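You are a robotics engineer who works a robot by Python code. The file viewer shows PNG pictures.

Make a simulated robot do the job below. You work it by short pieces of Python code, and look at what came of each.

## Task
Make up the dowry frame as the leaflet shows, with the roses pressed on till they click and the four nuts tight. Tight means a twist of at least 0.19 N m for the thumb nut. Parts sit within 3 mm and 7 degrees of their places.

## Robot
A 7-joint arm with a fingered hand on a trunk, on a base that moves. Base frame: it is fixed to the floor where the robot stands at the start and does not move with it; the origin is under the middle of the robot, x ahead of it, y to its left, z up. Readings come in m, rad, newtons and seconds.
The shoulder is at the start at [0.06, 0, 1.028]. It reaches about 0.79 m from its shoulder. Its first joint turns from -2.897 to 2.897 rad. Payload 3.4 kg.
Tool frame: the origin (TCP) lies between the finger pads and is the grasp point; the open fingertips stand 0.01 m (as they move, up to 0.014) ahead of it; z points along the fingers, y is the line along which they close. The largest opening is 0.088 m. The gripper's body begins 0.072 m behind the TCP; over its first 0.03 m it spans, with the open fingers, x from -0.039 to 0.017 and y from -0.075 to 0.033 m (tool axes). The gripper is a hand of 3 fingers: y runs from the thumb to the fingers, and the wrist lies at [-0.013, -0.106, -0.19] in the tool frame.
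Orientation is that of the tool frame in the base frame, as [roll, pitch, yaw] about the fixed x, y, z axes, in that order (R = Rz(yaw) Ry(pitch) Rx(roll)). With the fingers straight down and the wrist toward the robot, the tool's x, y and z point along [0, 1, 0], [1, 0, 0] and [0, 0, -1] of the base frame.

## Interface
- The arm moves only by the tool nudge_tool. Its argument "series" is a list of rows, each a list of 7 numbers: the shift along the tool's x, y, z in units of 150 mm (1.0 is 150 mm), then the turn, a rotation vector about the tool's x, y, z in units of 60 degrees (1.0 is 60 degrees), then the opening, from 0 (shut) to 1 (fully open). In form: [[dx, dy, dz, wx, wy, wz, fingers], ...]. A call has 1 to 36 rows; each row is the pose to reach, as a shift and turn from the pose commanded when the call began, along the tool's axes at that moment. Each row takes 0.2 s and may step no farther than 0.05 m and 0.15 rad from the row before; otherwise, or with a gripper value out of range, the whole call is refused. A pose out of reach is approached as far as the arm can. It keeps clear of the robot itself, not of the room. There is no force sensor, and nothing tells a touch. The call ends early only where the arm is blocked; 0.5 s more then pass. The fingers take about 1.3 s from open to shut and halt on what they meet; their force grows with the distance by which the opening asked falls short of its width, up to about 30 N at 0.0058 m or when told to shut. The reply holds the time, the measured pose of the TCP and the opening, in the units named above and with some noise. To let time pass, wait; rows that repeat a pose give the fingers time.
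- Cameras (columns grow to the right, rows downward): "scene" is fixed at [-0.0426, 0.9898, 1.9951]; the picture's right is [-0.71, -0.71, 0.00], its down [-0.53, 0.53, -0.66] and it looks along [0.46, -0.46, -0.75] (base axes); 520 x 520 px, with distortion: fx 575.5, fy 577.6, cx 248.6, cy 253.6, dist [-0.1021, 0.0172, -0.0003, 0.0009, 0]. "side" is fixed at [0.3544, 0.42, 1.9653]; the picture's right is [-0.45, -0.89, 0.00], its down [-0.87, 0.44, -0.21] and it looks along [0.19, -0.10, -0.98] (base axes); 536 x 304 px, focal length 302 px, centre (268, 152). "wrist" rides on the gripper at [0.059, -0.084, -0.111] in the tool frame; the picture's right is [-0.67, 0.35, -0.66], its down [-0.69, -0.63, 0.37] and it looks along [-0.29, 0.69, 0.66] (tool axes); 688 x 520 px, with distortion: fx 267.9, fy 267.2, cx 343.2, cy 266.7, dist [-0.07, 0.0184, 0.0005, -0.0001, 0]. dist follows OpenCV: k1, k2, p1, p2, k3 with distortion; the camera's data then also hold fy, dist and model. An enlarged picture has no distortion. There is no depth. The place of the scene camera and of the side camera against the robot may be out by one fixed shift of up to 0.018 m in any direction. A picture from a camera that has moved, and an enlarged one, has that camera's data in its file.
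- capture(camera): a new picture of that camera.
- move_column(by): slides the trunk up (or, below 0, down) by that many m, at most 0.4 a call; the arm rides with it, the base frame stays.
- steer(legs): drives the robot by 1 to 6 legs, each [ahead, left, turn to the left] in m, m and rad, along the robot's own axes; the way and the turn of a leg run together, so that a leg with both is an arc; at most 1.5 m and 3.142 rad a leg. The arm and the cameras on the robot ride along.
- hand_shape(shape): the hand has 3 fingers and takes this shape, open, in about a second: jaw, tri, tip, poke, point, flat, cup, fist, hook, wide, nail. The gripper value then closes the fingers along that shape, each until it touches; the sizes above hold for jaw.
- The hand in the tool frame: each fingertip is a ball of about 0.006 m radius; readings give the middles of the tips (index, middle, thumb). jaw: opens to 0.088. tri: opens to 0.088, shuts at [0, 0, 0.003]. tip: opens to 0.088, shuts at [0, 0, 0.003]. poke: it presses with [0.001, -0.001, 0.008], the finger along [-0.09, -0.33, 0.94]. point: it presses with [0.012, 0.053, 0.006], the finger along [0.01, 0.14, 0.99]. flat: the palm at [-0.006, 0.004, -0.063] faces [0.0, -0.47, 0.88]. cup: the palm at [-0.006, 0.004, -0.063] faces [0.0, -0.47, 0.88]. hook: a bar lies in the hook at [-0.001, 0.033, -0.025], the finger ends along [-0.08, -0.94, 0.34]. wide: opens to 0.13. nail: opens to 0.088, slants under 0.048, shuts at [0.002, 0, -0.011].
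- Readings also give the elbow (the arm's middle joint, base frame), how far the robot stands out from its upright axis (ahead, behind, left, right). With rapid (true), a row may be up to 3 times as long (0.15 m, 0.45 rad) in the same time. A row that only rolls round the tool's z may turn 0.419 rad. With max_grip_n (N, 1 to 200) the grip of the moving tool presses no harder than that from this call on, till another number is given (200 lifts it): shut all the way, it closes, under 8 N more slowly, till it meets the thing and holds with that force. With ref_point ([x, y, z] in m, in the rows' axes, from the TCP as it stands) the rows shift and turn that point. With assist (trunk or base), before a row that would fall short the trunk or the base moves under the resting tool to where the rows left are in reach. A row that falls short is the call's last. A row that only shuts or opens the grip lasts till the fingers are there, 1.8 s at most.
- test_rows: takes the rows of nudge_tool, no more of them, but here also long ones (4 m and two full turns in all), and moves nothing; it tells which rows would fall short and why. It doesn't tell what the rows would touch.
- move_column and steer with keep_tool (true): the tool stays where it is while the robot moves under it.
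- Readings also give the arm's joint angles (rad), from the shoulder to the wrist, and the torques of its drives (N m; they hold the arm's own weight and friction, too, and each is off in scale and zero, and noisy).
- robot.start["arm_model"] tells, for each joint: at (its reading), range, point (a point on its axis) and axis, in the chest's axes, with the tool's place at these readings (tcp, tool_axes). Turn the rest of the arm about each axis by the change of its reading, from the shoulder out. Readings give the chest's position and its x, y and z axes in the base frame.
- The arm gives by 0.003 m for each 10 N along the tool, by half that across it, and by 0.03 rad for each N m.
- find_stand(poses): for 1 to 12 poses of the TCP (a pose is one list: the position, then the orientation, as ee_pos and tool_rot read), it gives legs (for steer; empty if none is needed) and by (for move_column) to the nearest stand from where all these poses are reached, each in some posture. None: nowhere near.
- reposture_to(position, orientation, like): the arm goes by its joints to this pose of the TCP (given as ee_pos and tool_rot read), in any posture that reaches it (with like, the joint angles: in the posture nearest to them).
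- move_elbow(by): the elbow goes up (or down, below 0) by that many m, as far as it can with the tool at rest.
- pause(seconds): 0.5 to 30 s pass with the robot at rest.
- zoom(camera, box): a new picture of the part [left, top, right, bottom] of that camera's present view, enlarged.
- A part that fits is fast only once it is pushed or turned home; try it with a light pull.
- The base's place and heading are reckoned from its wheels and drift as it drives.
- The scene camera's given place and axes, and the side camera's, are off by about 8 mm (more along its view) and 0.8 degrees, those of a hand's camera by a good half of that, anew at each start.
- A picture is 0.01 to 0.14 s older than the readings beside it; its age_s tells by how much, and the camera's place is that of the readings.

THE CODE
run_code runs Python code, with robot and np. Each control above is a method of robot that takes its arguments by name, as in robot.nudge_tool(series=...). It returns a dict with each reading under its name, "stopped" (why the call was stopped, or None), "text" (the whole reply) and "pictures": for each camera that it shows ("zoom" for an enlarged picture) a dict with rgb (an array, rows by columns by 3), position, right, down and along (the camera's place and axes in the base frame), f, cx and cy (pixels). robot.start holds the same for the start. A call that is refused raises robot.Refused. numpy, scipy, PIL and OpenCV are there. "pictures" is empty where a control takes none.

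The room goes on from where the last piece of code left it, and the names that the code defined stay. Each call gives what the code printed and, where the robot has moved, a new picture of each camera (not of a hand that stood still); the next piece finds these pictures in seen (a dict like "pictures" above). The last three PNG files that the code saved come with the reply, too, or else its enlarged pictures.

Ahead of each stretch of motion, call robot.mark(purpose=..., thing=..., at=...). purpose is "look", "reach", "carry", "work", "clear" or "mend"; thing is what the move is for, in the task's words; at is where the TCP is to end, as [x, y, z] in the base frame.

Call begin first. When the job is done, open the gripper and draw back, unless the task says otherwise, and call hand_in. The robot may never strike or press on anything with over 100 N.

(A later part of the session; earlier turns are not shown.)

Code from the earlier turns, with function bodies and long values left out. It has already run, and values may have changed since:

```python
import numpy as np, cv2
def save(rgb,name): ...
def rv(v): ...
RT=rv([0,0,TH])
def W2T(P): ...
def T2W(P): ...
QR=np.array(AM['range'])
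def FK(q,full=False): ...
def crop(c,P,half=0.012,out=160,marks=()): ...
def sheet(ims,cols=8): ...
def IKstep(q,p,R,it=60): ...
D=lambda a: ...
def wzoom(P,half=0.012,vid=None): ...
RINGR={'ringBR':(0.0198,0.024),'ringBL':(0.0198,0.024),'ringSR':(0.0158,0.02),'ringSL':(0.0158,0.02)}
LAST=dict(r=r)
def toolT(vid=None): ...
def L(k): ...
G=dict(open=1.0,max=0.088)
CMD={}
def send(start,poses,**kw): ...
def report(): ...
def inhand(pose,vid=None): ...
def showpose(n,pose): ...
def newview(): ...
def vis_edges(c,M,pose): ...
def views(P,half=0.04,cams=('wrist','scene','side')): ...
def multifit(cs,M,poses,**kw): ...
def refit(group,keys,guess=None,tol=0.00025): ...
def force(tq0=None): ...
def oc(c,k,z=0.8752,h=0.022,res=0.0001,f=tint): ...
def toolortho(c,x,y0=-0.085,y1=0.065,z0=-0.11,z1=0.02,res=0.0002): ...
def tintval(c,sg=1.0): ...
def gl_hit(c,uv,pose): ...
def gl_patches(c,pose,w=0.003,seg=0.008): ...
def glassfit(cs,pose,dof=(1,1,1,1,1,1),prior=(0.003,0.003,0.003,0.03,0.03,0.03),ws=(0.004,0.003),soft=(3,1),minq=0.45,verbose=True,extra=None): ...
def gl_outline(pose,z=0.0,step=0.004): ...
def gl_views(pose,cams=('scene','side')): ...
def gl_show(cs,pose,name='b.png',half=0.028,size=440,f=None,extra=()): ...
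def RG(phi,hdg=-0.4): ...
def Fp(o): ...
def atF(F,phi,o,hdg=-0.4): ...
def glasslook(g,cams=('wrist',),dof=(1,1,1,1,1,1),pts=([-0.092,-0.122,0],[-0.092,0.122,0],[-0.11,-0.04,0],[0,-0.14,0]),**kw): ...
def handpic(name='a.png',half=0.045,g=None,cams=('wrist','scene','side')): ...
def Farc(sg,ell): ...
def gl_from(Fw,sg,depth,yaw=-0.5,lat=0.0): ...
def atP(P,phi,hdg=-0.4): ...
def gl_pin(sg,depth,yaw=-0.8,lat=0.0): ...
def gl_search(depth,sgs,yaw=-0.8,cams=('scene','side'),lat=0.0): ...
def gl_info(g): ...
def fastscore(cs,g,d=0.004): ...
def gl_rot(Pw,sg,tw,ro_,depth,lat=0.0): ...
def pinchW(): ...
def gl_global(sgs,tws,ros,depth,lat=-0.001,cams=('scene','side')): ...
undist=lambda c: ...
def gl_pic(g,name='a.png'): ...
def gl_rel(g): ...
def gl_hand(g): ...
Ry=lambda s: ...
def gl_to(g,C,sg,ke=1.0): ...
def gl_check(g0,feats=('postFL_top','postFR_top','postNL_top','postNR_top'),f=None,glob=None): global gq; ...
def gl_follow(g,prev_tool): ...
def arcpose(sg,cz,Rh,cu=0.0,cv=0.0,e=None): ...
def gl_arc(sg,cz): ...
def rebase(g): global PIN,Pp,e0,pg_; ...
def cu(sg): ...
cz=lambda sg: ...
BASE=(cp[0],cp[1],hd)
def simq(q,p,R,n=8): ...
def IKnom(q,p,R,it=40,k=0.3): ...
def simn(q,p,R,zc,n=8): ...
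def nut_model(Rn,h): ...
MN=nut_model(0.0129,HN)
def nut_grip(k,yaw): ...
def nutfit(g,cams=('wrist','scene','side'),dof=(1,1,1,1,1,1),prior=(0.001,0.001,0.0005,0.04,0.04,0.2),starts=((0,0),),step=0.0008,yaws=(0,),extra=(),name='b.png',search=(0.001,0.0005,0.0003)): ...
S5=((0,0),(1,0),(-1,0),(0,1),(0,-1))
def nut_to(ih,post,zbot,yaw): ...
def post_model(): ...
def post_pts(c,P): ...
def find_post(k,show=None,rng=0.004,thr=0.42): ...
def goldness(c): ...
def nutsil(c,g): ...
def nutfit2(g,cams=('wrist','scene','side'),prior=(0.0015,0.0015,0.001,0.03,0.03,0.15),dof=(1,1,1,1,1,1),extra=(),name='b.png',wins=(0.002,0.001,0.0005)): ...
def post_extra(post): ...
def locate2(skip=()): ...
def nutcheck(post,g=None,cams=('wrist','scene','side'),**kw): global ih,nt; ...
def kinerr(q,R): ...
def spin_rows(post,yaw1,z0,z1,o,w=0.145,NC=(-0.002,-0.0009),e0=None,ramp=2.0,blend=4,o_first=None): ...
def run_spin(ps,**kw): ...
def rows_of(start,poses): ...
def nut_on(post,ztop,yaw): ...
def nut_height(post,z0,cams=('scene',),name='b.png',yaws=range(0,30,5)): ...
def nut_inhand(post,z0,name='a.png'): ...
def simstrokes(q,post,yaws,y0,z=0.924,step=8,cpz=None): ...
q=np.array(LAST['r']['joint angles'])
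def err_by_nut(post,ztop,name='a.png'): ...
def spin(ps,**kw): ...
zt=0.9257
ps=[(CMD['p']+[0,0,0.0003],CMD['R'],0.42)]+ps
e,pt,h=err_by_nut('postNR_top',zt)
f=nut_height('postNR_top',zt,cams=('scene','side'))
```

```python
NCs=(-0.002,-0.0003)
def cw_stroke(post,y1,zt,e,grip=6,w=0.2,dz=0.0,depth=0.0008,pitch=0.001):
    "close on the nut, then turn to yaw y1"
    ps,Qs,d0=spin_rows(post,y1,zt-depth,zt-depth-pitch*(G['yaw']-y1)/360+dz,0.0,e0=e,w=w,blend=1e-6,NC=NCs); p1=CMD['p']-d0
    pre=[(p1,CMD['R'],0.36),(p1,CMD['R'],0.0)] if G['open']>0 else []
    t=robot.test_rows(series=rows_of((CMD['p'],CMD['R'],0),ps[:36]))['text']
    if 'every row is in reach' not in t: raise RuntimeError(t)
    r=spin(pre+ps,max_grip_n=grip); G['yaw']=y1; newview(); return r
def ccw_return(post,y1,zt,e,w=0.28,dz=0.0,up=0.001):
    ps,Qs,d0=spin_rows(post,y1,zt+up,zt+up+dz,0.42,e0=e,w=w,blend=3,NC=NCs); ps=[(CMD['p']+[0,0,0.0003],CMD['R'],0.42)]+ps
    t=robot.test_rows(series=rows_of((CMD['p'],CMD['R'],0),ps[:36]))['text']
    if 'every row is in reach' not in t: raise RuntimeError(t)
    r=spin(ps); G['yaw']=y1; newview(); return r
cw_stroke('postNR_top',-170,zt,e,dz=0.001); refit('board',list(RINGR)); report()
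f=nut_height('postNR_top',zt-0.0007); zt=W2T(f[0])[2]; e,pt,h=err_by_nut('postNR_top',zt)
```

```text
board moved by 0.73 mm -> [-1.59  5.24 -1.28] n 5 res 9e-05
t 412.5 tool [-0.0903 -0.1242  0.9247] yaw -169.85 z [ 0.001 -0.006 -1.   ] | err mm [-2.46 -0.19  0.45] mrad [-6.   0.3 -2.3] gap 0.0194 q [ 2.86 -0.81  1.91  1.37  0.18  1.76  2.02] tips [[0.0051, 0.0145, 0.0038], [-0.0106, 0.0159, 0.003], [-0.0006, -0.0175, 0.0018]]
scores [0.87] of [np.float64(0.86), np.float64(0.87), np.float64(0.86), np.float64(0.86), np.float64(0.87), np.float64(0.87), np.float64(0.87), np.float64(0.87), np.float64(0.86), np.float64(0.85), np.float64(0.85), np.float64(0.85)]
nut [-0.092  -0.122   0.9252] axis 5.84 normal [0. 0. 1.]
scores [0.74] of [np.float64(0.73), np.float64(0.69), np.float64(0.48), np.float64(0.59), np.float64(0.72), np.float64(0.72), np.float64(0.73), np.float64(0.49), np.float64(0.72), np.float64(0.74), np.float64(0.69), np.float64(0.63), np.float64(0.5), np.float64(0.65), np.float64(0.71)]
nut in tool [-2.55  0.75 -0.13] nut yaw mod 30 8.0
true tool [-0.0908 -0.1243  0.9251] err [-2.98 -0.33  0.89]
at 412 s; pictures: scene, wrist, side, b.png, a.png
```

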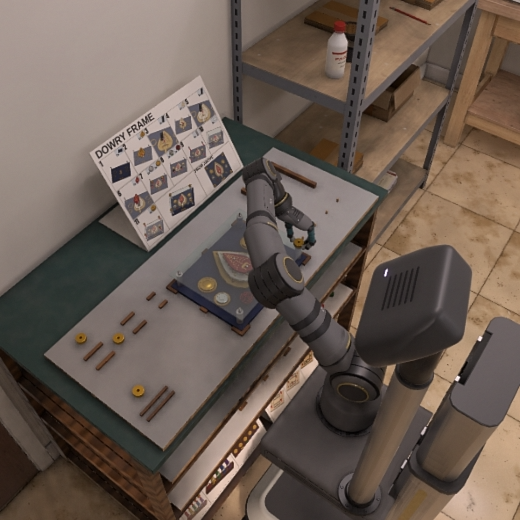

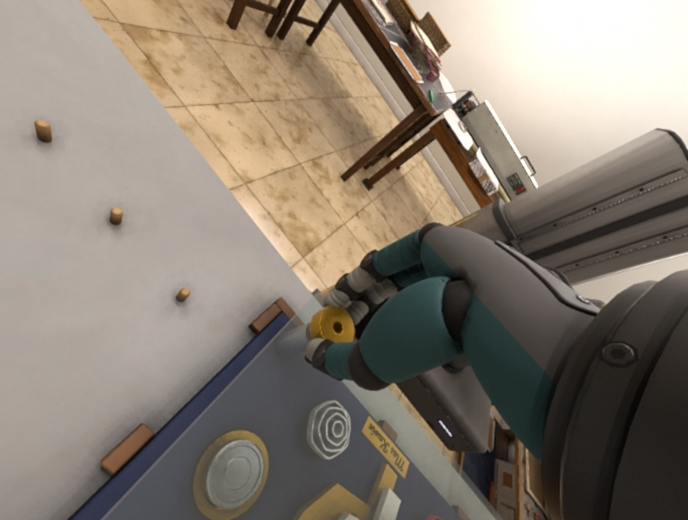

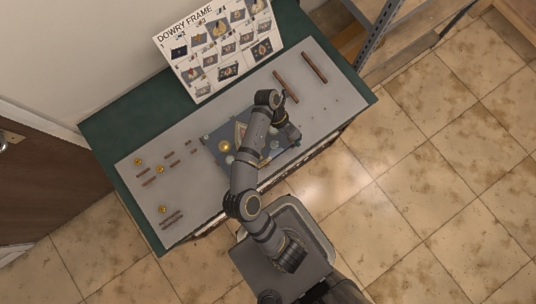

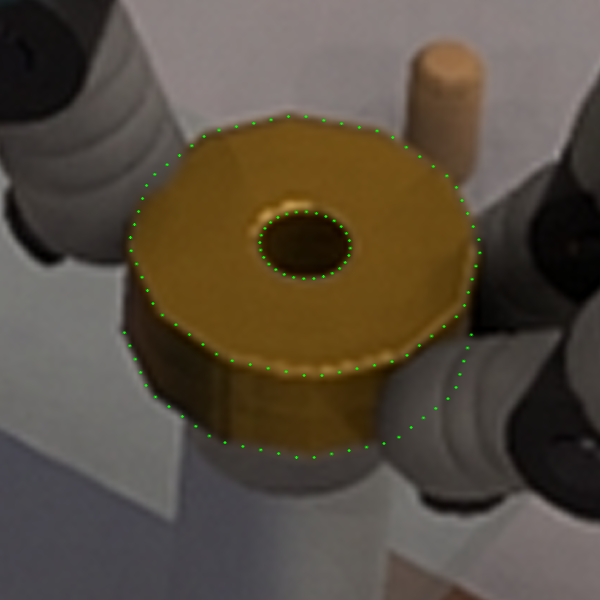

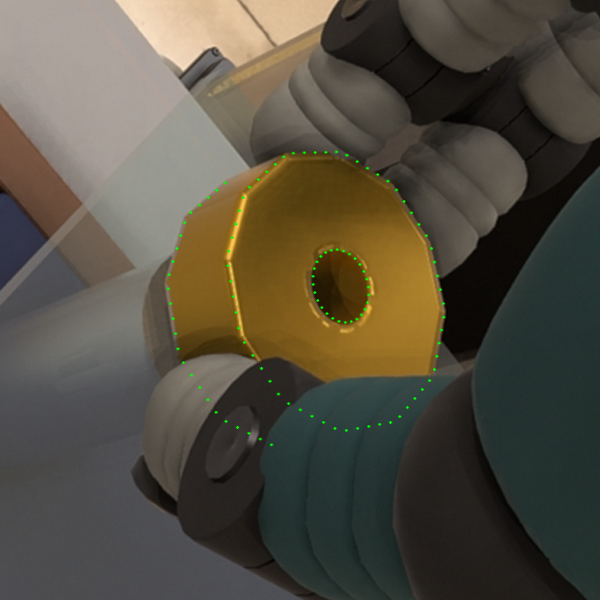

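```python
def cycle(post,ya,yb,grip=6,dzr=-0.0008,dzs=0.0006,w=0.2,hcams=('scene',),pitch=0.001):
    global zt,e,f
    ccw_return(post,ya,zt,e,dz=dzr); e,pt,h=err_by_nut(post,zt,None); assert np.hypot(*(h[0][:2]-NCs))<0.004 and abs(h[0][2]-0.001)<0.004
    cw_stroke(post,yb,zt,e,grip=grip,dz=dzs,w=w,pitch=pitch); refit('board',list(RINGR)); report()
    f=nut_height(post,zt-pitch*(ya-yb)/360,cams=hcams); zt=W2T(f[0])[2]; e,pt,h=err_by_nut(post,zt); print('torques',LAST['r']['joint torques'])
cycle('postNR_top',97,-173)
```

```text
scores [0.93] of [np.float64(0.92), np.float64(0.86), np.float64(0.8), np.float64(0.83), np.float64(0.93), np.float64(0.93), np.float64(0.86), np.float64(0.93), np.float64(0.86), np.float64(0.93), np.float64(0.84), np.float64(0.78), np.float64(0.85), np.float64(0.81), np.float64(0.78)]
nut in tool [-2.62 -0.39 -0.37] nut yaw mod 30 8.0
true tool [-0.0947 -0.1219  0.9248] err [-3.3  -0.21  0.59]
t 425.0 tool [-0.092  -0.1238  0.9239] yaw -172.98 z [ 0.003  0.007 -1.   ] | err mm [-3.21 -0.08  0.3 ] mrad [-2.4 -5.3  1.7] gap 0.0197 q [ 0.93  0.57  0.65  1.34 -0.6   1.94  2.71] tips [[0.0051, 0.0153, 0.0035], [-0.0096, 0.015, 0.0038], [-0.0005, -0.0166, 0.0017]]
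scores [0.85] of [np.float64(0.85), np.float64(0.85), np.float64(0.79), np.float64(0.82), np.float64(0.82), np.float64(0.82), np.float64(0.83), np.float64(0.83), np.float64(0.83), np.float64(0.83), np.float64(0.84), np.float64(0.84)]
nut [-0.092  -0.122   0.9245] axis -7.3 normal [0. 0. 1.]
scores [0.69] of [np.float64(0.67), np.float64(0.54), np.float64(0.67), np.float64(0.68), np.float64(0.69), np.float64(0.6), np.float64(0.66), np.float64(0.55), np.float64(0.66), np.float64(0.65), np.float64(0.66), np.float64(0.67), np.float64(0.66), np.float64(0.66), np.float64(0.66)]
nut in tool [-2.55  0.78  0.84] nut yaw mod 30 22.5
true tool [-0.0909 -0.1244  0.9253] err [-2.15 -0.72  1.66]
torques [0.51, -9.99, 1.42, -5.21, -0.17, 0.49, 0.04]
at 425 s; pictures: scene, wrist, side, b.png, a.png
```

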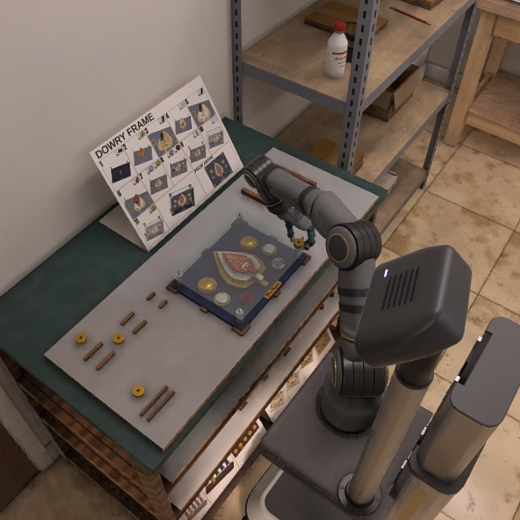

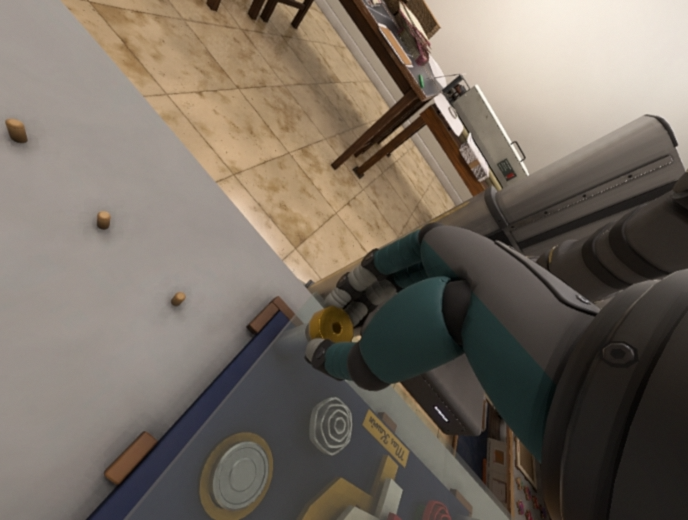

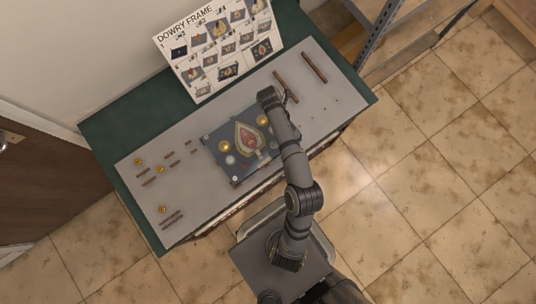

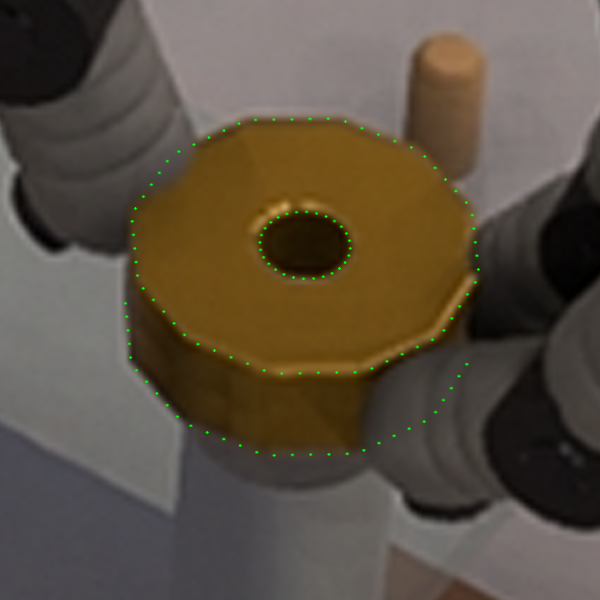

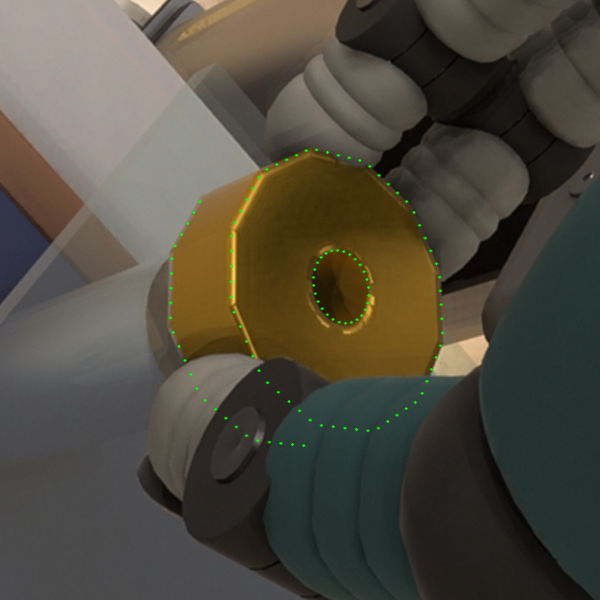

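```python
robot.mark(purpose='work',thing='thumb nut',at=list(T2W(np.r_[L('postNR_top')[:2],0.923])))
cycle('postNR_top',97,-173)
```

```text
scores [0.92] of [np.float64(0.81), np.float64(0.82), np.float64(0.84), np.float64(0.84), np.float64(0.83), np.float64(0.81), np.float64(0.81), np.float64(0.85), np.float64(0.81), np.float64(0.81), np.float64(0.84), np.float64(0.84), np.float64(0.92), np.float64(0.84), np.float64(0.92)]
nut in tool [-3.28 -0.46 -0.21] nut yaw mod 30 21.5
true tool [-0.0953 -0.1219  0.9243] err [-3.46 -0.62  1.2 ]
board moved by 0.44 mm -> [-1.69  5.62 -2.98] n 7 res 0.0001
t 437.0 tool [-0.0925 -0.125   0.9227] yaw -172.84 z [-0.001 -0.008 -1.   ] | err mm [-4.09 -1.23  0.41] mrad [-11.8  -2.4   0.6] gap 0.0186 q [ 0.85  0.54  0.52  1.35 -0.56  1.91  2.68] tips [[0.0056, 0.0123, 0.0034], [-0.0098, 0.0153, 0.0032], [-0.001, -0.0169, 0.0016]]
scores [0.9] of [np.float64(0.89), np.float64(0.89), np.float64(0.89), np.float64(0.89), np.float64(0.89), np.float64(0.89), np.float64(0.89), np.float64(0.89), np.float64(0.89), np.float64(0.88), np.float64(0.9), np.float64(0.9)]
nut [-0.092  -0.1219  0.9239] axis 32.65 normal [0. 0. 1.]
scores [0.72] of [np.float64(0.72), np.float64(0.55), np.float64(0.7), np.float64(0.53), np.float64(0.71), np.float64(0.7), np.float64(0.52), np.float64(0.7), np.float64(0.51), np.float64(0.7), np.float64(0.59), np.float64(0.57), np.float64(0.63), np.float64(0.54), np.float64(0.59)]
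nut in tool [-3.34 -0.06 -0.83] nut yaw mod 30 5.1
true tool [-0.0916 -0.1253  0.9231] err [-3.27 -1.47  0.87]
torques [-0.57, -9.52, 1.91, -5.19, 0.36, 0.04, -0.03]
at 437 s; pictures: scene, wrist, side, b.png, a.png
```

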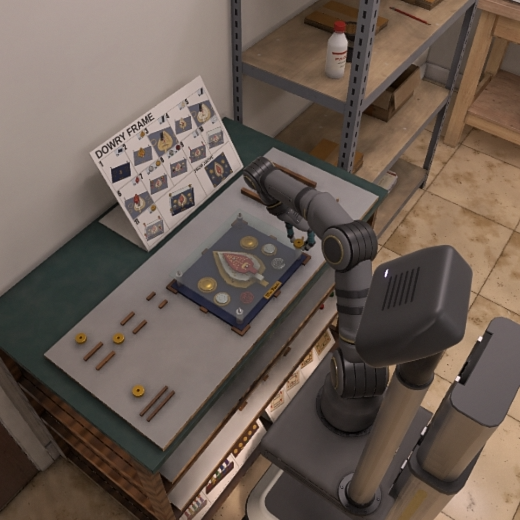

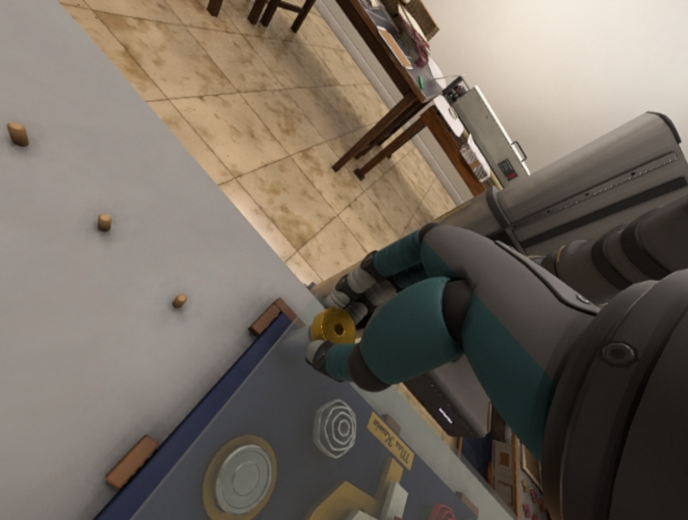

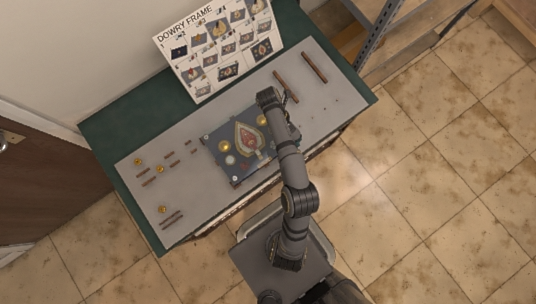

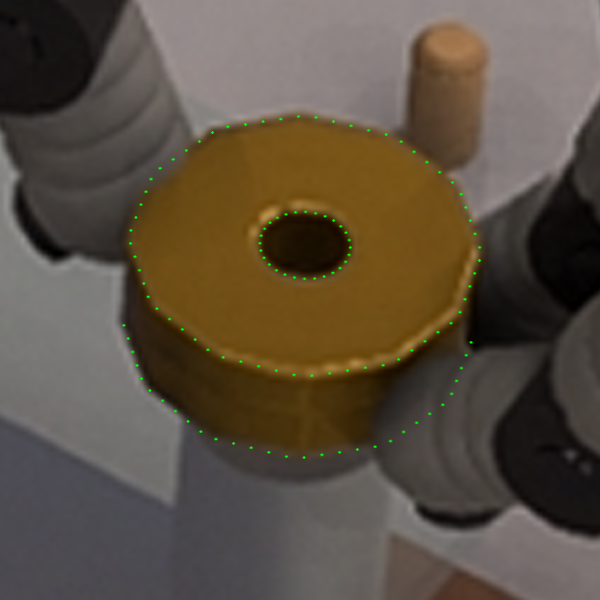

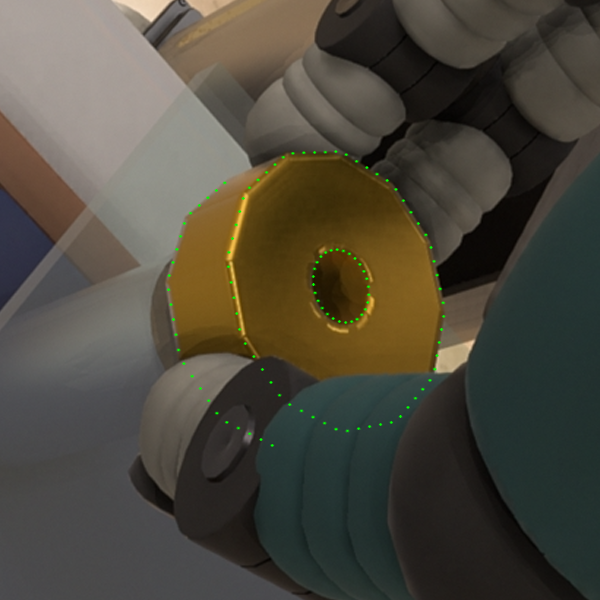

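```python
cycle('postNR_top',97,-173)
```

```text
scores [0.91] of [np.float64(0.91), np.float64(0.85), np.float64(0.75), np.float64(0.81), np.float64(0.91), np.float64(0.9), np.float64(0.78), np.float64(0.9), np.float64(0.85), np.float64(0.89), np.float64(0.82), np.float64(0.78), np.float64(0.87), np.float64(0.77), np.float64(0.77)]
nut in tool [-2.28 -0.99  0.58] nut yaw mod 30 4.3
true tool [-0.0944 -0.1212  0.9245] err [-3.66 -0.73  1.2 ]
t 449.0 tool [-0.0917 -0.1237  0.9228] yaw -172.73 z [ 0.001 -0.001 -1.   ] | err mm [-3.28 -0.54  1.1 ] mrad [-5.5 -3.2  0.6] gap 0.0151 q [ 0.83  0.53  0.5   1.36 -0.54  1.9   2.67] tips [[0.0056, 0.0118, 0.0045], [-0.0102, 0.0143, 0.0037], [0.0011, -0.0183, 0.0029]]
scores [0.9] of [np.float64(0.89), np.float64(0.89), np.float64(0.9), np.float64(0.9), np.float64(0.89), np.float64(0.89), np.float64(0.89), np.float64(0.89), np.float64(0.89), np.float64(0.89), np.float64(0.89), np.float64(0.89)]
nut [-0.092  -0.122   0.9231] axis -4.57 normal [0. 0. 1.]
scores [0.68] of [np.float64(0.65), np.float64(0.62), np.float64(0.29), np.float64(0.66), np.float64(0.18), np.float64(0.6), np.float64(0.59), np.float64(0.33), np.float64(0.64), np.float64(0.23), np.float64(0.66), np.float64(0.68), np.float64(0.31), np.float64(0.68), np.float64(0.18)]
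nut in tool [-3.05 -0.25 -0.13] nut yaw mod 30 21.8
true tool [-0.0919 -0.125   0.923 ] err [-3.44 -1.85  1.24]
torques [-0.88, -9.19, 2.31, -4.81, 0.85, 0.08, -0.14]
at 449 s; pictures: scene, wrist, side, b.png, a.png
```

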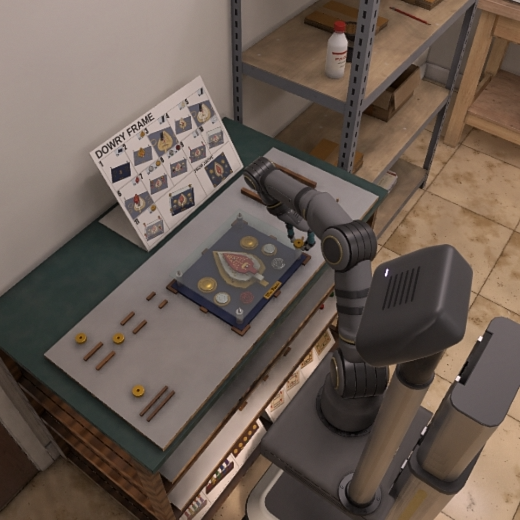

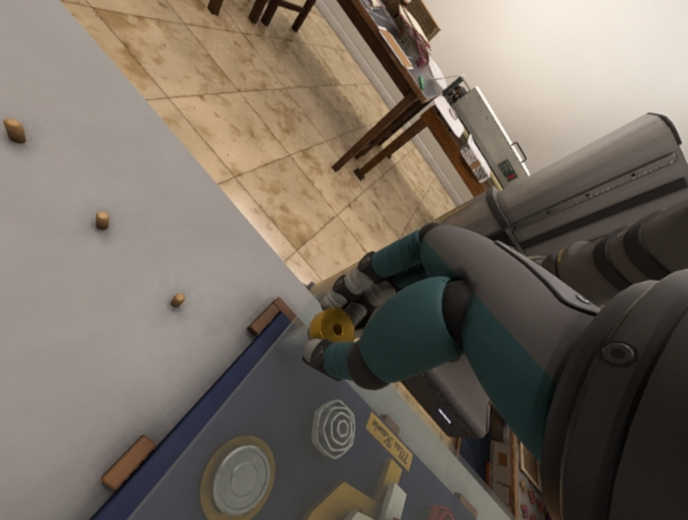

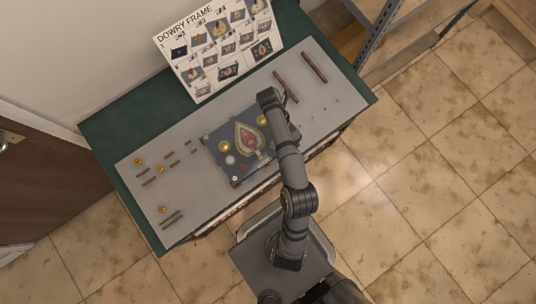

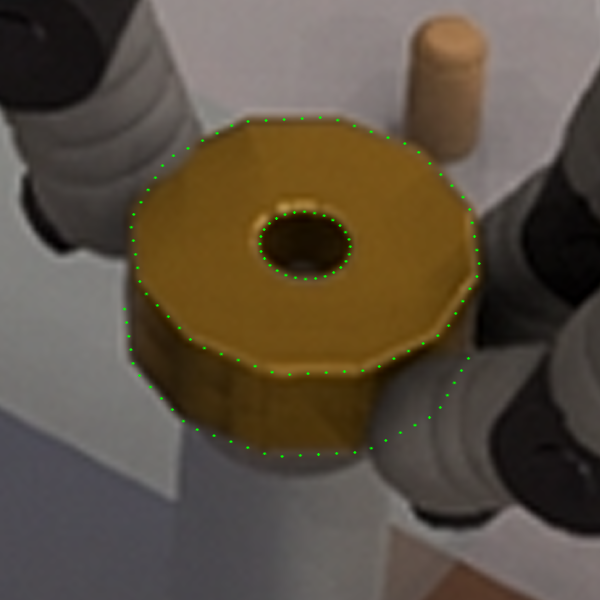

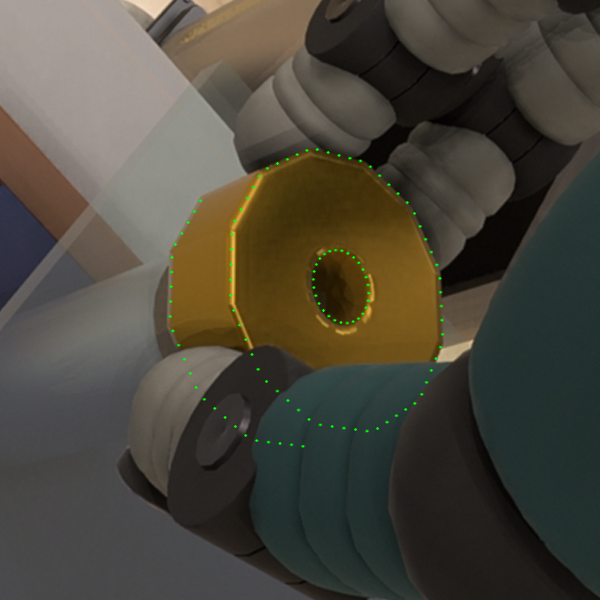

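```python
q=np.array(LAST['r']['joint angles']); pp,RR,J=FK(q,True)
for o,a in J: print((RR.T@(o-pp)).round(3),(RR.T@a).round(3), 'dist of axis from TCP', np.linalg.norm(np.cross(a,pp-o)).round(3))
r=robot.capture(camera='side'); print(r.keys()); print(r['text'][:1500])
```

```text
[-0.279  0.27   0.126] [-0.003 -0.003  1.   ] dist of axis from TCP 0.388
[-0.279  0.271 -0.027] [-0.572 -0.82  -0.005] dist of axis from TCP 0.384
[-0.246  0.248 -0.095] [ 0.42  -0.288 -0.86 ] dist of axis from TCP 0.35
[-0.158  0.167 -0.236] [-0.838 -0.486 -0.246] dist of axis from TCP 0.311
[-0.103  0.077 -0.243] [ 0.429 -0.867  0.252] dist of axis from TCP 0.214
[-0.013 -0.106 -0.19 ] [-0.892 -0.362  0.272] dist of axis from TCP 0.218
[-0.013 -0.064 -0.134] [0.    0.602 0.799] dist of axis from TCP 0.032
dict_keys(['stopped', 'text', 'taken', 'pictures'])
taken
at 449 s; pictures: none, as the robot has not moved
```

```python
def yawerr(n=6):
    v=[]
    for i in range(n):
        c=robot.capture(camera='wrist')['pictures']['wrist']; v.append(np.r_[c['right'],c['down'],c['along']])
    v=np.array(v); return v.std(0).max()
post='postNR_top'
ccw_return(post,97,zt,e,dz=-0.0008); e,pt,h=err_by_nut(post,zt,None); report()
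assert np.hypot(*(h[0][:2]-NCs))<0.004 and abs(h[0][2]-0.001)<0.004
cw_stroke(post,-33,zt,e,grip=14,dz=0.0004,w=0.2); refit('board',list(RINGR)); report()
e,pt,h=err_by_nut(post,zt-0.0003); print('torques',LAST['r']['joint torques'],yawerr())
```

```text
scores [0.91] of [np.float64(0.9), np.float64(0.83), np.float64(0.91), np.float64(0.77), np.float64(0.88), np.float64(0.81), np.float64(0.81), np.float64(0.66), np.float64(0.64), np.float64(0.82), np.float64(0.9), np.float64(0.87), np.float64(0.88), np.float64(0.77), np.float64(0.9)]
nut in tool [-1.53 -1.79  0.12] nut yaw mod 30 21.5
true tool [-0.0937 -0.1204  0.9232] err [-3.18 -0.23  1.12]
t 454.4 tool [-0.0928 -0.1205  0.9228] yaw 96.84 z [-0.008  0.003 -1.   ] | err mm [-2.28 -0.36  0.66] mrad [-3.5  4.4 -3.3] gap 0.0372 q [ 0.76  0.55 -0.07  1.27  0.41  1.86 -2.51] tips [[0.0049, 0.0246, 0.0036], [-0.0093, 0.0249, 0.0031], [0.0, -0.0253, 0.0031]]
board moved by 0.36 mm -> [-1.5   5.5  -1.22] n 8 res 0.00011
t 458.9 tool [-0.0905 -0.1182  0.9213] yaw -32.96 z [ 0.006  0.003 -1.   ] | err mm [-2.76  1.68  0.37] mrad [ 0.2 -0.6 -1.4] gap 0.0166 q [ 0.76 -0.18  0.02  2.19  0.24  0.5  -0.34] tips [[0.0053, 0.0145, 0.0026], [-0.0106, 0.0147, 0.0028], [0.001, -0.0154, 0.002]]
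scores [0.7] of [np.float64(0.35), np.float64(0.68), np.float64(0.51), np.float64(0.69), np.float64(0.14), np.float64(0.59), np.float64(0.43), np.float64(0.34), np.float64(0.6), np.float64(0.05), np.float64(0.59), np.float64(0.69), np.float64(0.35), np.float64(0.7), np.float64(0.16)]
nut in tool [-2.59  0.38 -1.12] nut yaw mod 30 22.8
true tool [-0.0909 -0.1196  0.9217] err [-3.2   0.3   0.71]
torques [1.96, -5.56, -0.77, -6.31, -0.1, -0.78, 0.0] 1.1102230246251565e-16
at 459 s; pictures: scene, wrist, side, a.png
```

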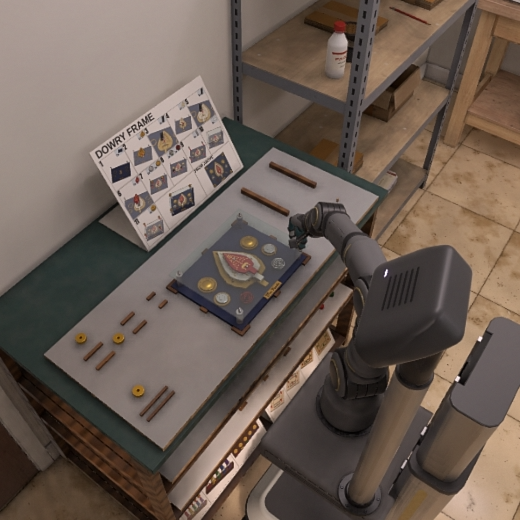

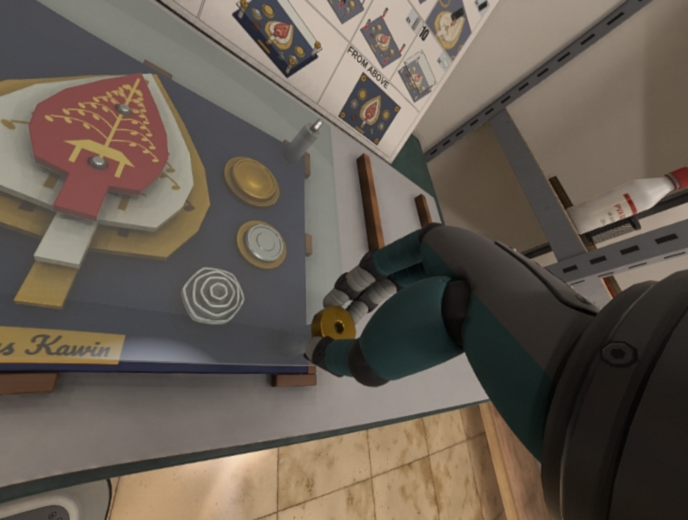

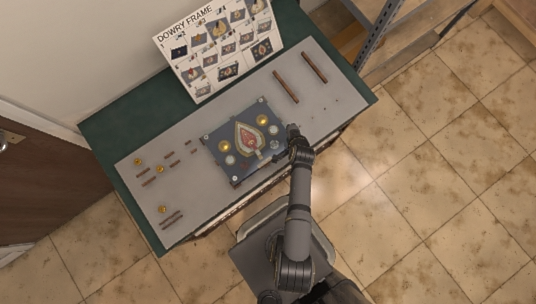

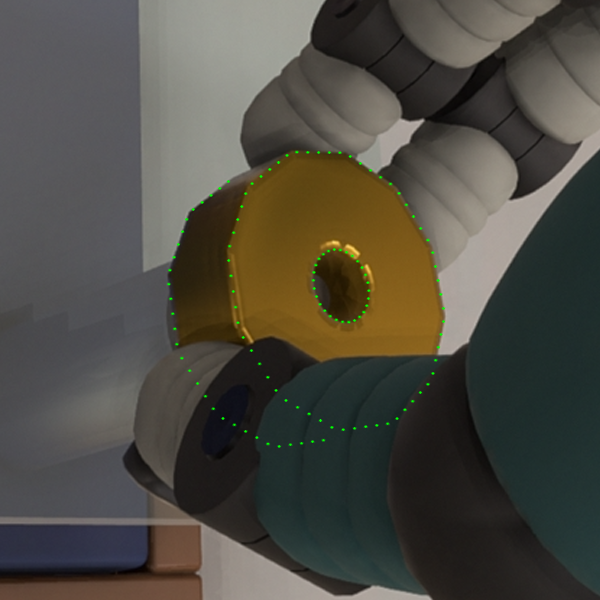

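```python
def more(post,y1,zt,e,grip,w=0.15,dz=0.0):
    p,R=toolT(); z0=CMD['p'][2]+e[2]
    ps,Qs,d0=spin_rows(post,y1,z0,z0-0.001*(G['yaw']-y1)/360+dz,0.0,e0=e,w=w,blend=4,NC=NCs); run_spin(ps,max_grip_n=grip); newview()
print(NCs, CMD['p'], e)
zt=0.9228
more(post,-103,zt,e,14,dz=0.0004); refit('board',list(RINGR)); report()
e,pt,h=err_by_nut(post,zt); print('torques',LAST['r']['joint torques'])
```

```text
(-0.002, -0.0003) [-0.08770533 -0.11987502  0.92097194] [-0.00320265  0.00029807  0.00071114]
board moved by 0.42 mm -> [-1.77  5.25 -2.77] n 6 res 8e-05
t 461.6 tool [-0.0879 -0.1216  0.9222] yaw -102.77 z [ 0.    -0.003 -1.   ] | err mm [-1.42  1.22  0.9 ] mrad [-2.1 -1.   1.8] gap 0.0186 q [ 1.01  0.06  0.64  1.94 -0.76  1.15  1.73] tips [[0.0048, 0.0138, 0.003], [-0.009, 0.0154, 0.0031], [0.0003, -0.0156, 0.0023]]
scores [0.73] of [np.float64(0.67), np.float64(0.65), np.float64(0.63), np.float64(0.63), np.float64(0.73), np.float64(0.72), np.float64(0.73), np.float64(0.65), np.float64(0.73), np.float64(0.64), np.float64(0.73), np.float64(0.73), np.float64(0.69), np.float64(0.73), np.float64(0.73)]
nut in tool [-3.02 -0.12 -1.52] nut yaw mod 30 18.6
true tool [-0.0891 -0.1227  0.9213] err [-2.6   0.08  0.03]
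torques [1.36, -6.36, -0.58, -5.48, -0.6, 0.54, -0.05]
at 462 s; pictures: scene, wrist, side, a.png
```

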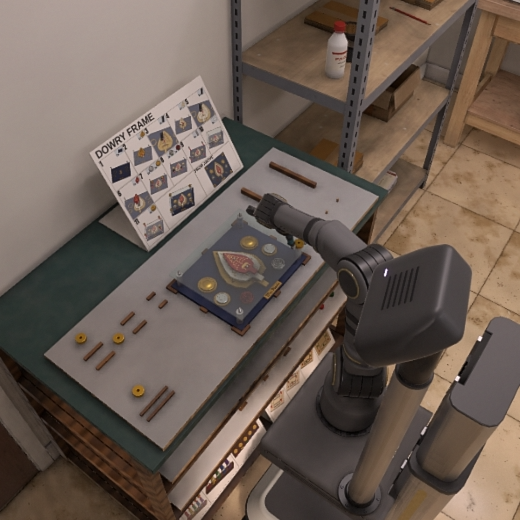

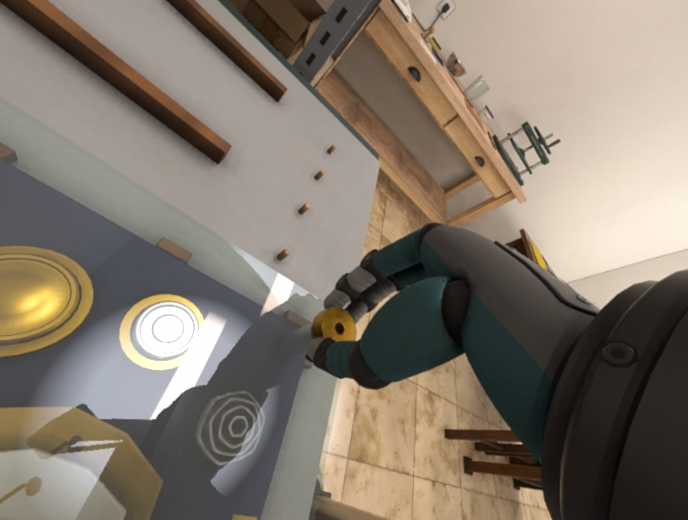

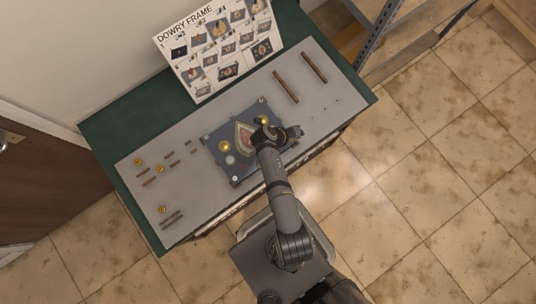

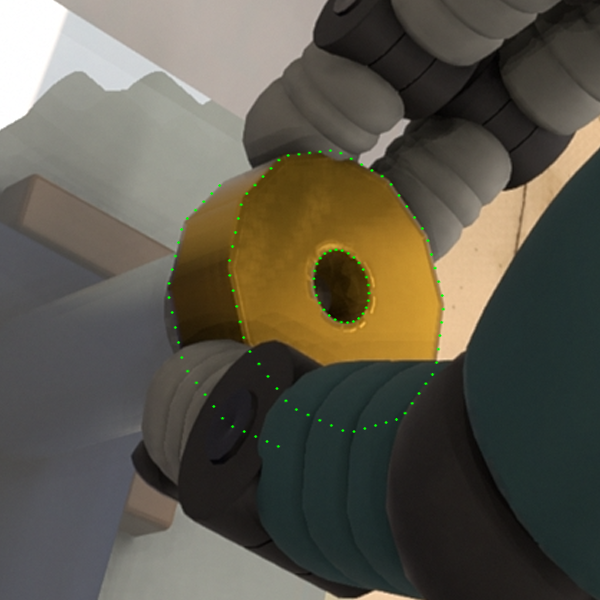

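```python
zt=0.9226
more(post,-173,zt,e,14,dz=0.0004); refit('board',list(RINGR)); report()
f=nut_height(post,zt); zt=W2T(f[0])[2]
e,pt,h=err_by_nut(post,zt); print('torques',LAST['r']['joint torques'])
```

```text
board moved by 0.3 mm -> [-1.76  5.51 -3.86] n 7 res 0.00012
t 464.2 tool [-0.0903 -0.1268  0.9225] yaw -172.97 z [-0.003 -0.002 -1.   ] | err mm [-0.84 -2.36  0.95] mrad [-4.4  0.9  2.2] gap 0.0179 q [ 0.83  0.54  0.5   1.34 -0.55  1.91  2.67] tips [[0.0056, 0.0117, 0.0029], [-0.009, 0.0154, 0.0031], [0.004, -0.0139, 0.0018]]
scores [0.82] of [np.float64(0.81), np.float64(0.81), np.float64(0.81), np.float64(0.81), np.float64(0.82), np.float64(0.81), np.float64(0.82), np.float64(0.82), np.float64(0.8), np.float64(0.79), np.float64(0.82), np.float64(0.82)]
nut [-0.092  -0.1219  0.9226] axis 4.55 normal [0. 0. 1.]
scores [0.49] of [np.float64(0.49), np.float64(0.49), np.float64(0.35), np.float64(0.49), np.float64(0.31), np.float64(0.49), np.float64(0.46), np.float64(0.4), np.float64(0.49), np.float64(0.47), np.float64(0.42), np.float64(0.41), np.float64(0.32), np.float64(0.4), np.float64(0.35)]
nut in tool [-5.44  0.67  0.21] nut yaw mod 30 3.4
true tool [-0.0907 -0.1273  0.9228] err [-1.18 -2.81  1.21]
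torques [-1.16, -9.88, 2.42, -4.13, 1.27, 1.37, -0.12]
at 464 s; pictures: scene, wrist, side, b.png, a.png
```

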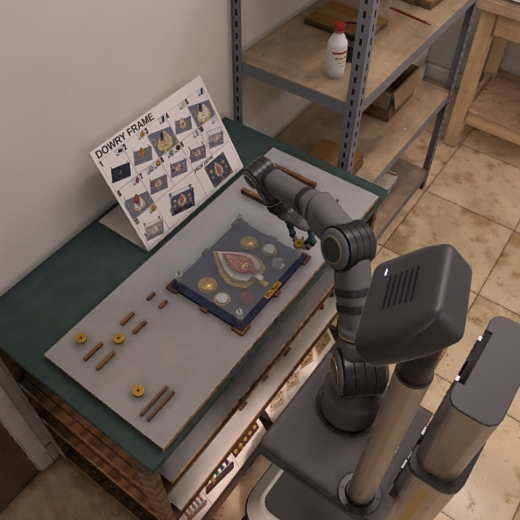

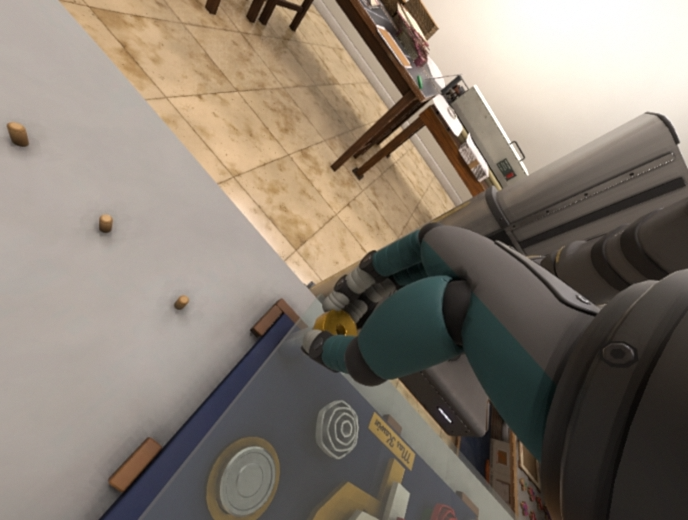

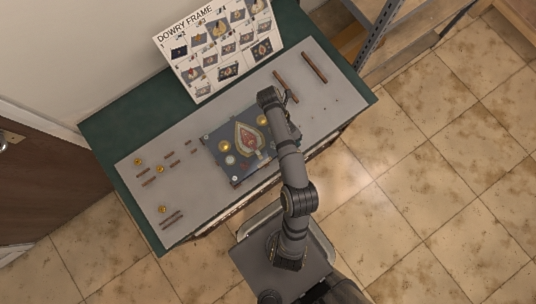

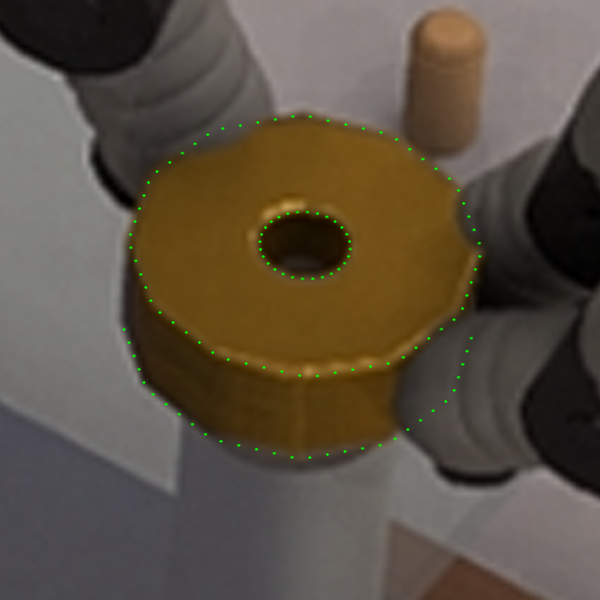

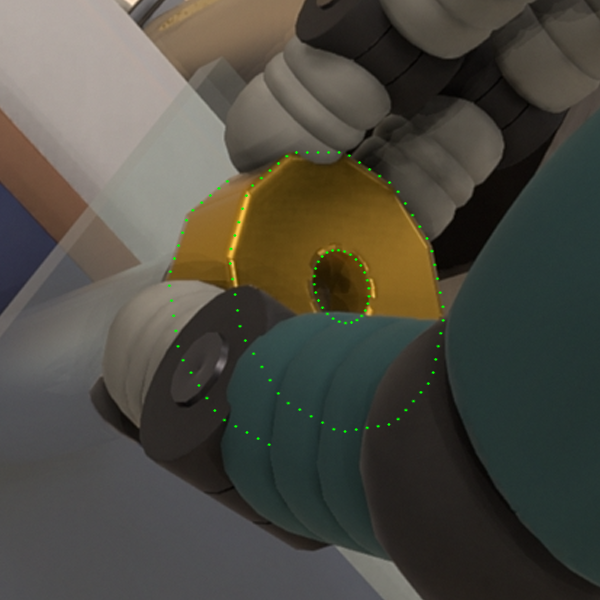

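```python
for t0 in ([0.51,-9.99,1.42,-5.21,-0.17,0.49,0.04],[-0.57, -9.52, 1.91, -5.19, 0.36, 0.04, -0.03],[-0.88, -9.19, 2.31, -4.81, 0.85, 0.08, -0.14]):
    ff=force(np.array(t0)); p,R=toolT(); print('  in tool',(R.T@ff[:3]).round(1),(R.T@ff[3:]).round(2))
print(LAST['r']['text'])
print(robot.start['text'][:3000])
```

```text
force on tool [ 1.7 -6.6 -0.3] moment [-0.16  0.04  0.17] dtq [-1.67  0.11  1.    1.08  1.44  0.88 -0.16]
  in tool [ 6.8 -0.9  0.3] [-0.06  0.15 -0.17]
force on tool [ 4.  -5.4 -1.6] moment [-0.1   0.01  0.12] dtq [-0.59 -0.36  0.51  1.06  0.91  1.33 -0.09]
  in tool [ 5.9 -3.3  1.6] [-0.03  0.1  -0.12]
force on tool [ 3.6 -3.9 -2.3] moment [ 0.03 -0.11  0.11] dtq [-0.28 -0.69  0.11  0.68  0.42  1.29  0.02]
  in tool [ 4.3 -3.1  2.3] [ 0.12 -0.02 -0.11]
t: 464.2
ee_pos: [0.5552, 0.2275, 0.9197]
tool_rot: [3.135, -0.002, -1.292]
finger_gap: 0.0179
shape: jaw
fingertips: [[0.0056, 0.0117, 0.0029], [-0.009, 0.0154, 0.0031], [0.004, -0.0139, 0.0018]]
joint angles: [0.831, 0.541, 0.496, 1.344, -0.545, 1.906, 2.674]
joint torques: [-1.16, -9.88, 2.42, -4.13, 1.27, 1.37, -0.12]
elbow: [0.3544, 0.3335, 1.154]
joints allow a turn about the tool's z of: [0.524, -5.411]
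trunk travel left (down, up): [-0.421, 0.169]
robot x, y, heading: [0.1585, 0.4137, 0.155]
stands out: [0.526, 0.257, 0.271, 0.306]
chest position: [0.1573, 0.4108, 0.9473]
chest axes: [[0.9881, 0.1541, 0.0], [-0.1541, 0.9881, 0.0009], [0.0001, -0.0009, 1.0]]
t: 0.0
ee_pos: [0.5061, -0.0558, 1.0833]
tool_rot: [3.141, -0.001, 1.572]
finger_gap: 0.0875
shape: jaw
fingertips: [[0.0042, 0.0491, 0.0023], [-0.009, 0.0497, 0.0029], [0.0005, -0.05, 0.0008]]
joint angles: [-0.305, 0.005, -0.506, 1.724, 0.175, 0.785, -0.284]
joint torques: [1.03, -5.94, -0.32, -5.64, 0.14, -0.41, -0.01]
elbow: [0.0975, -0.002, 1.2889]
trunk travel left (down, up): [-0.501, 0.089]
robot x, y, heading: [-0.0013, 0.0013, 0.006]
stands out: [0.57, 0.245, 0.257, 0.236]
chest position: [-0.0012, 0.0009, 1.0276]
chest axes: [[1.0, 0.0, 0.0004], [0.0, 1.0, -0.0005], [-0.0004, 0.0005, 1.0]]
at 464 s; pictures: none, as the robot has not moved
```

```python
e=np.array([-0.0033,-0.0006,0.0011]); zt=0.9226
ccw_return(post,-123,zt,e,dz=-0.0008,w=0.2); report(); e,pt,h=err_by_nut(post,zt,'b.png'); print('torques',LAST['r']['joint torques'])
assert np.hypot(*(h[0][:2]-NCs))<0.004 and abs(h[0][2]-0.001)<0.004
cw_stroke(post,-148,zt,e,grip=26,dz=0.0,w=0.1,depth=0.001); refit('board',list(RINGR)); report()
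e2,pt,h=err_by_nut(post,zt); print('torques',LAST['r']['joint torques'])
```

```text
t 467.2 tool [-0.0904 -0.1217  0.9227] yaw -122.97 z [-0.002  0.002 -1.   ] | err mm [-3.22  0.96  1.06] mrad [-2.5  3.7  2.3] gap 0.0366 q [ 0.9   0.22  0.58  1.78 -0.75  1.43  2.03] tips [[0.0053, 0.024, 0.0034], [-0.0089, 0.0236, 0.0022], [0.0003, -0.0265, 0.0036]]
scores [0.95] of [np.float64(0.94), np.float64(0.94), np.float64(0.95), np.float64(0.95), np.float64(0.94), np.float64(0.95), np.float64(0.94), np.float64(0.95), np.float64(0.92), np.float64(0.95), np.float64(0.89), np.float64(0.88), np.float64(0.86), np.float64(0.89), np.float64(0.88)]
nut in tool [-1.13  0.73 -0.64] nut yaw mod 30 3.9
true tool [-0.0907 -0.122   0.922 ] err [-3.53  0.71  0.34]
torques [1.23, -7.57, 0.66, -4.73, -0.38, 0.07, -0.07]
board moved by 1.98 mm -> [-2.07  7.48 -4.22] n 6 res 8e-05
t 470.3 tool [-0.0915 -0.1323  0.9225] yaw -148.24 z [ 0.003 -0.005 -1.   ] | err mm [-3.88 -5.79  1.32] mrad [-7.1  0.4 -2. ] gap 0.0098 q [ 0.87  0.4   0.56  1.55 -0.69  1.7   2.36] tips [[0.0032, 0.0043, 0.0], [-0.0085, 0.0113, 0.0012], [0.0071, 0.0023, -0.0037]]
scores [0.5] of [np.float64(0.29), np.float64(0.1), np.float64(0.5), np.float64(0.26), np.float64(0.2), np.float64(0.23), np.float64(0.09), np.float64(0.5), np.float64(0.25), np.float64(0.19), np.float64(0.23), np.float64(0.1), np.float64(0.41), np.float64(0.38), np.float64(0.18)]
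nut in tool [-10.7   -3.97  -0.55] nut yaw mod 30 2.3
true tool [-0.0898 -0.1331  0.9221] err [-2.09 -6.59  0.88]
torques [-3.59, -9.69, 5.41, -3.12, 2.71, 1.19, -0.44]
at 470 s; pictures: scene, wrist, side, b.png, a.png
```

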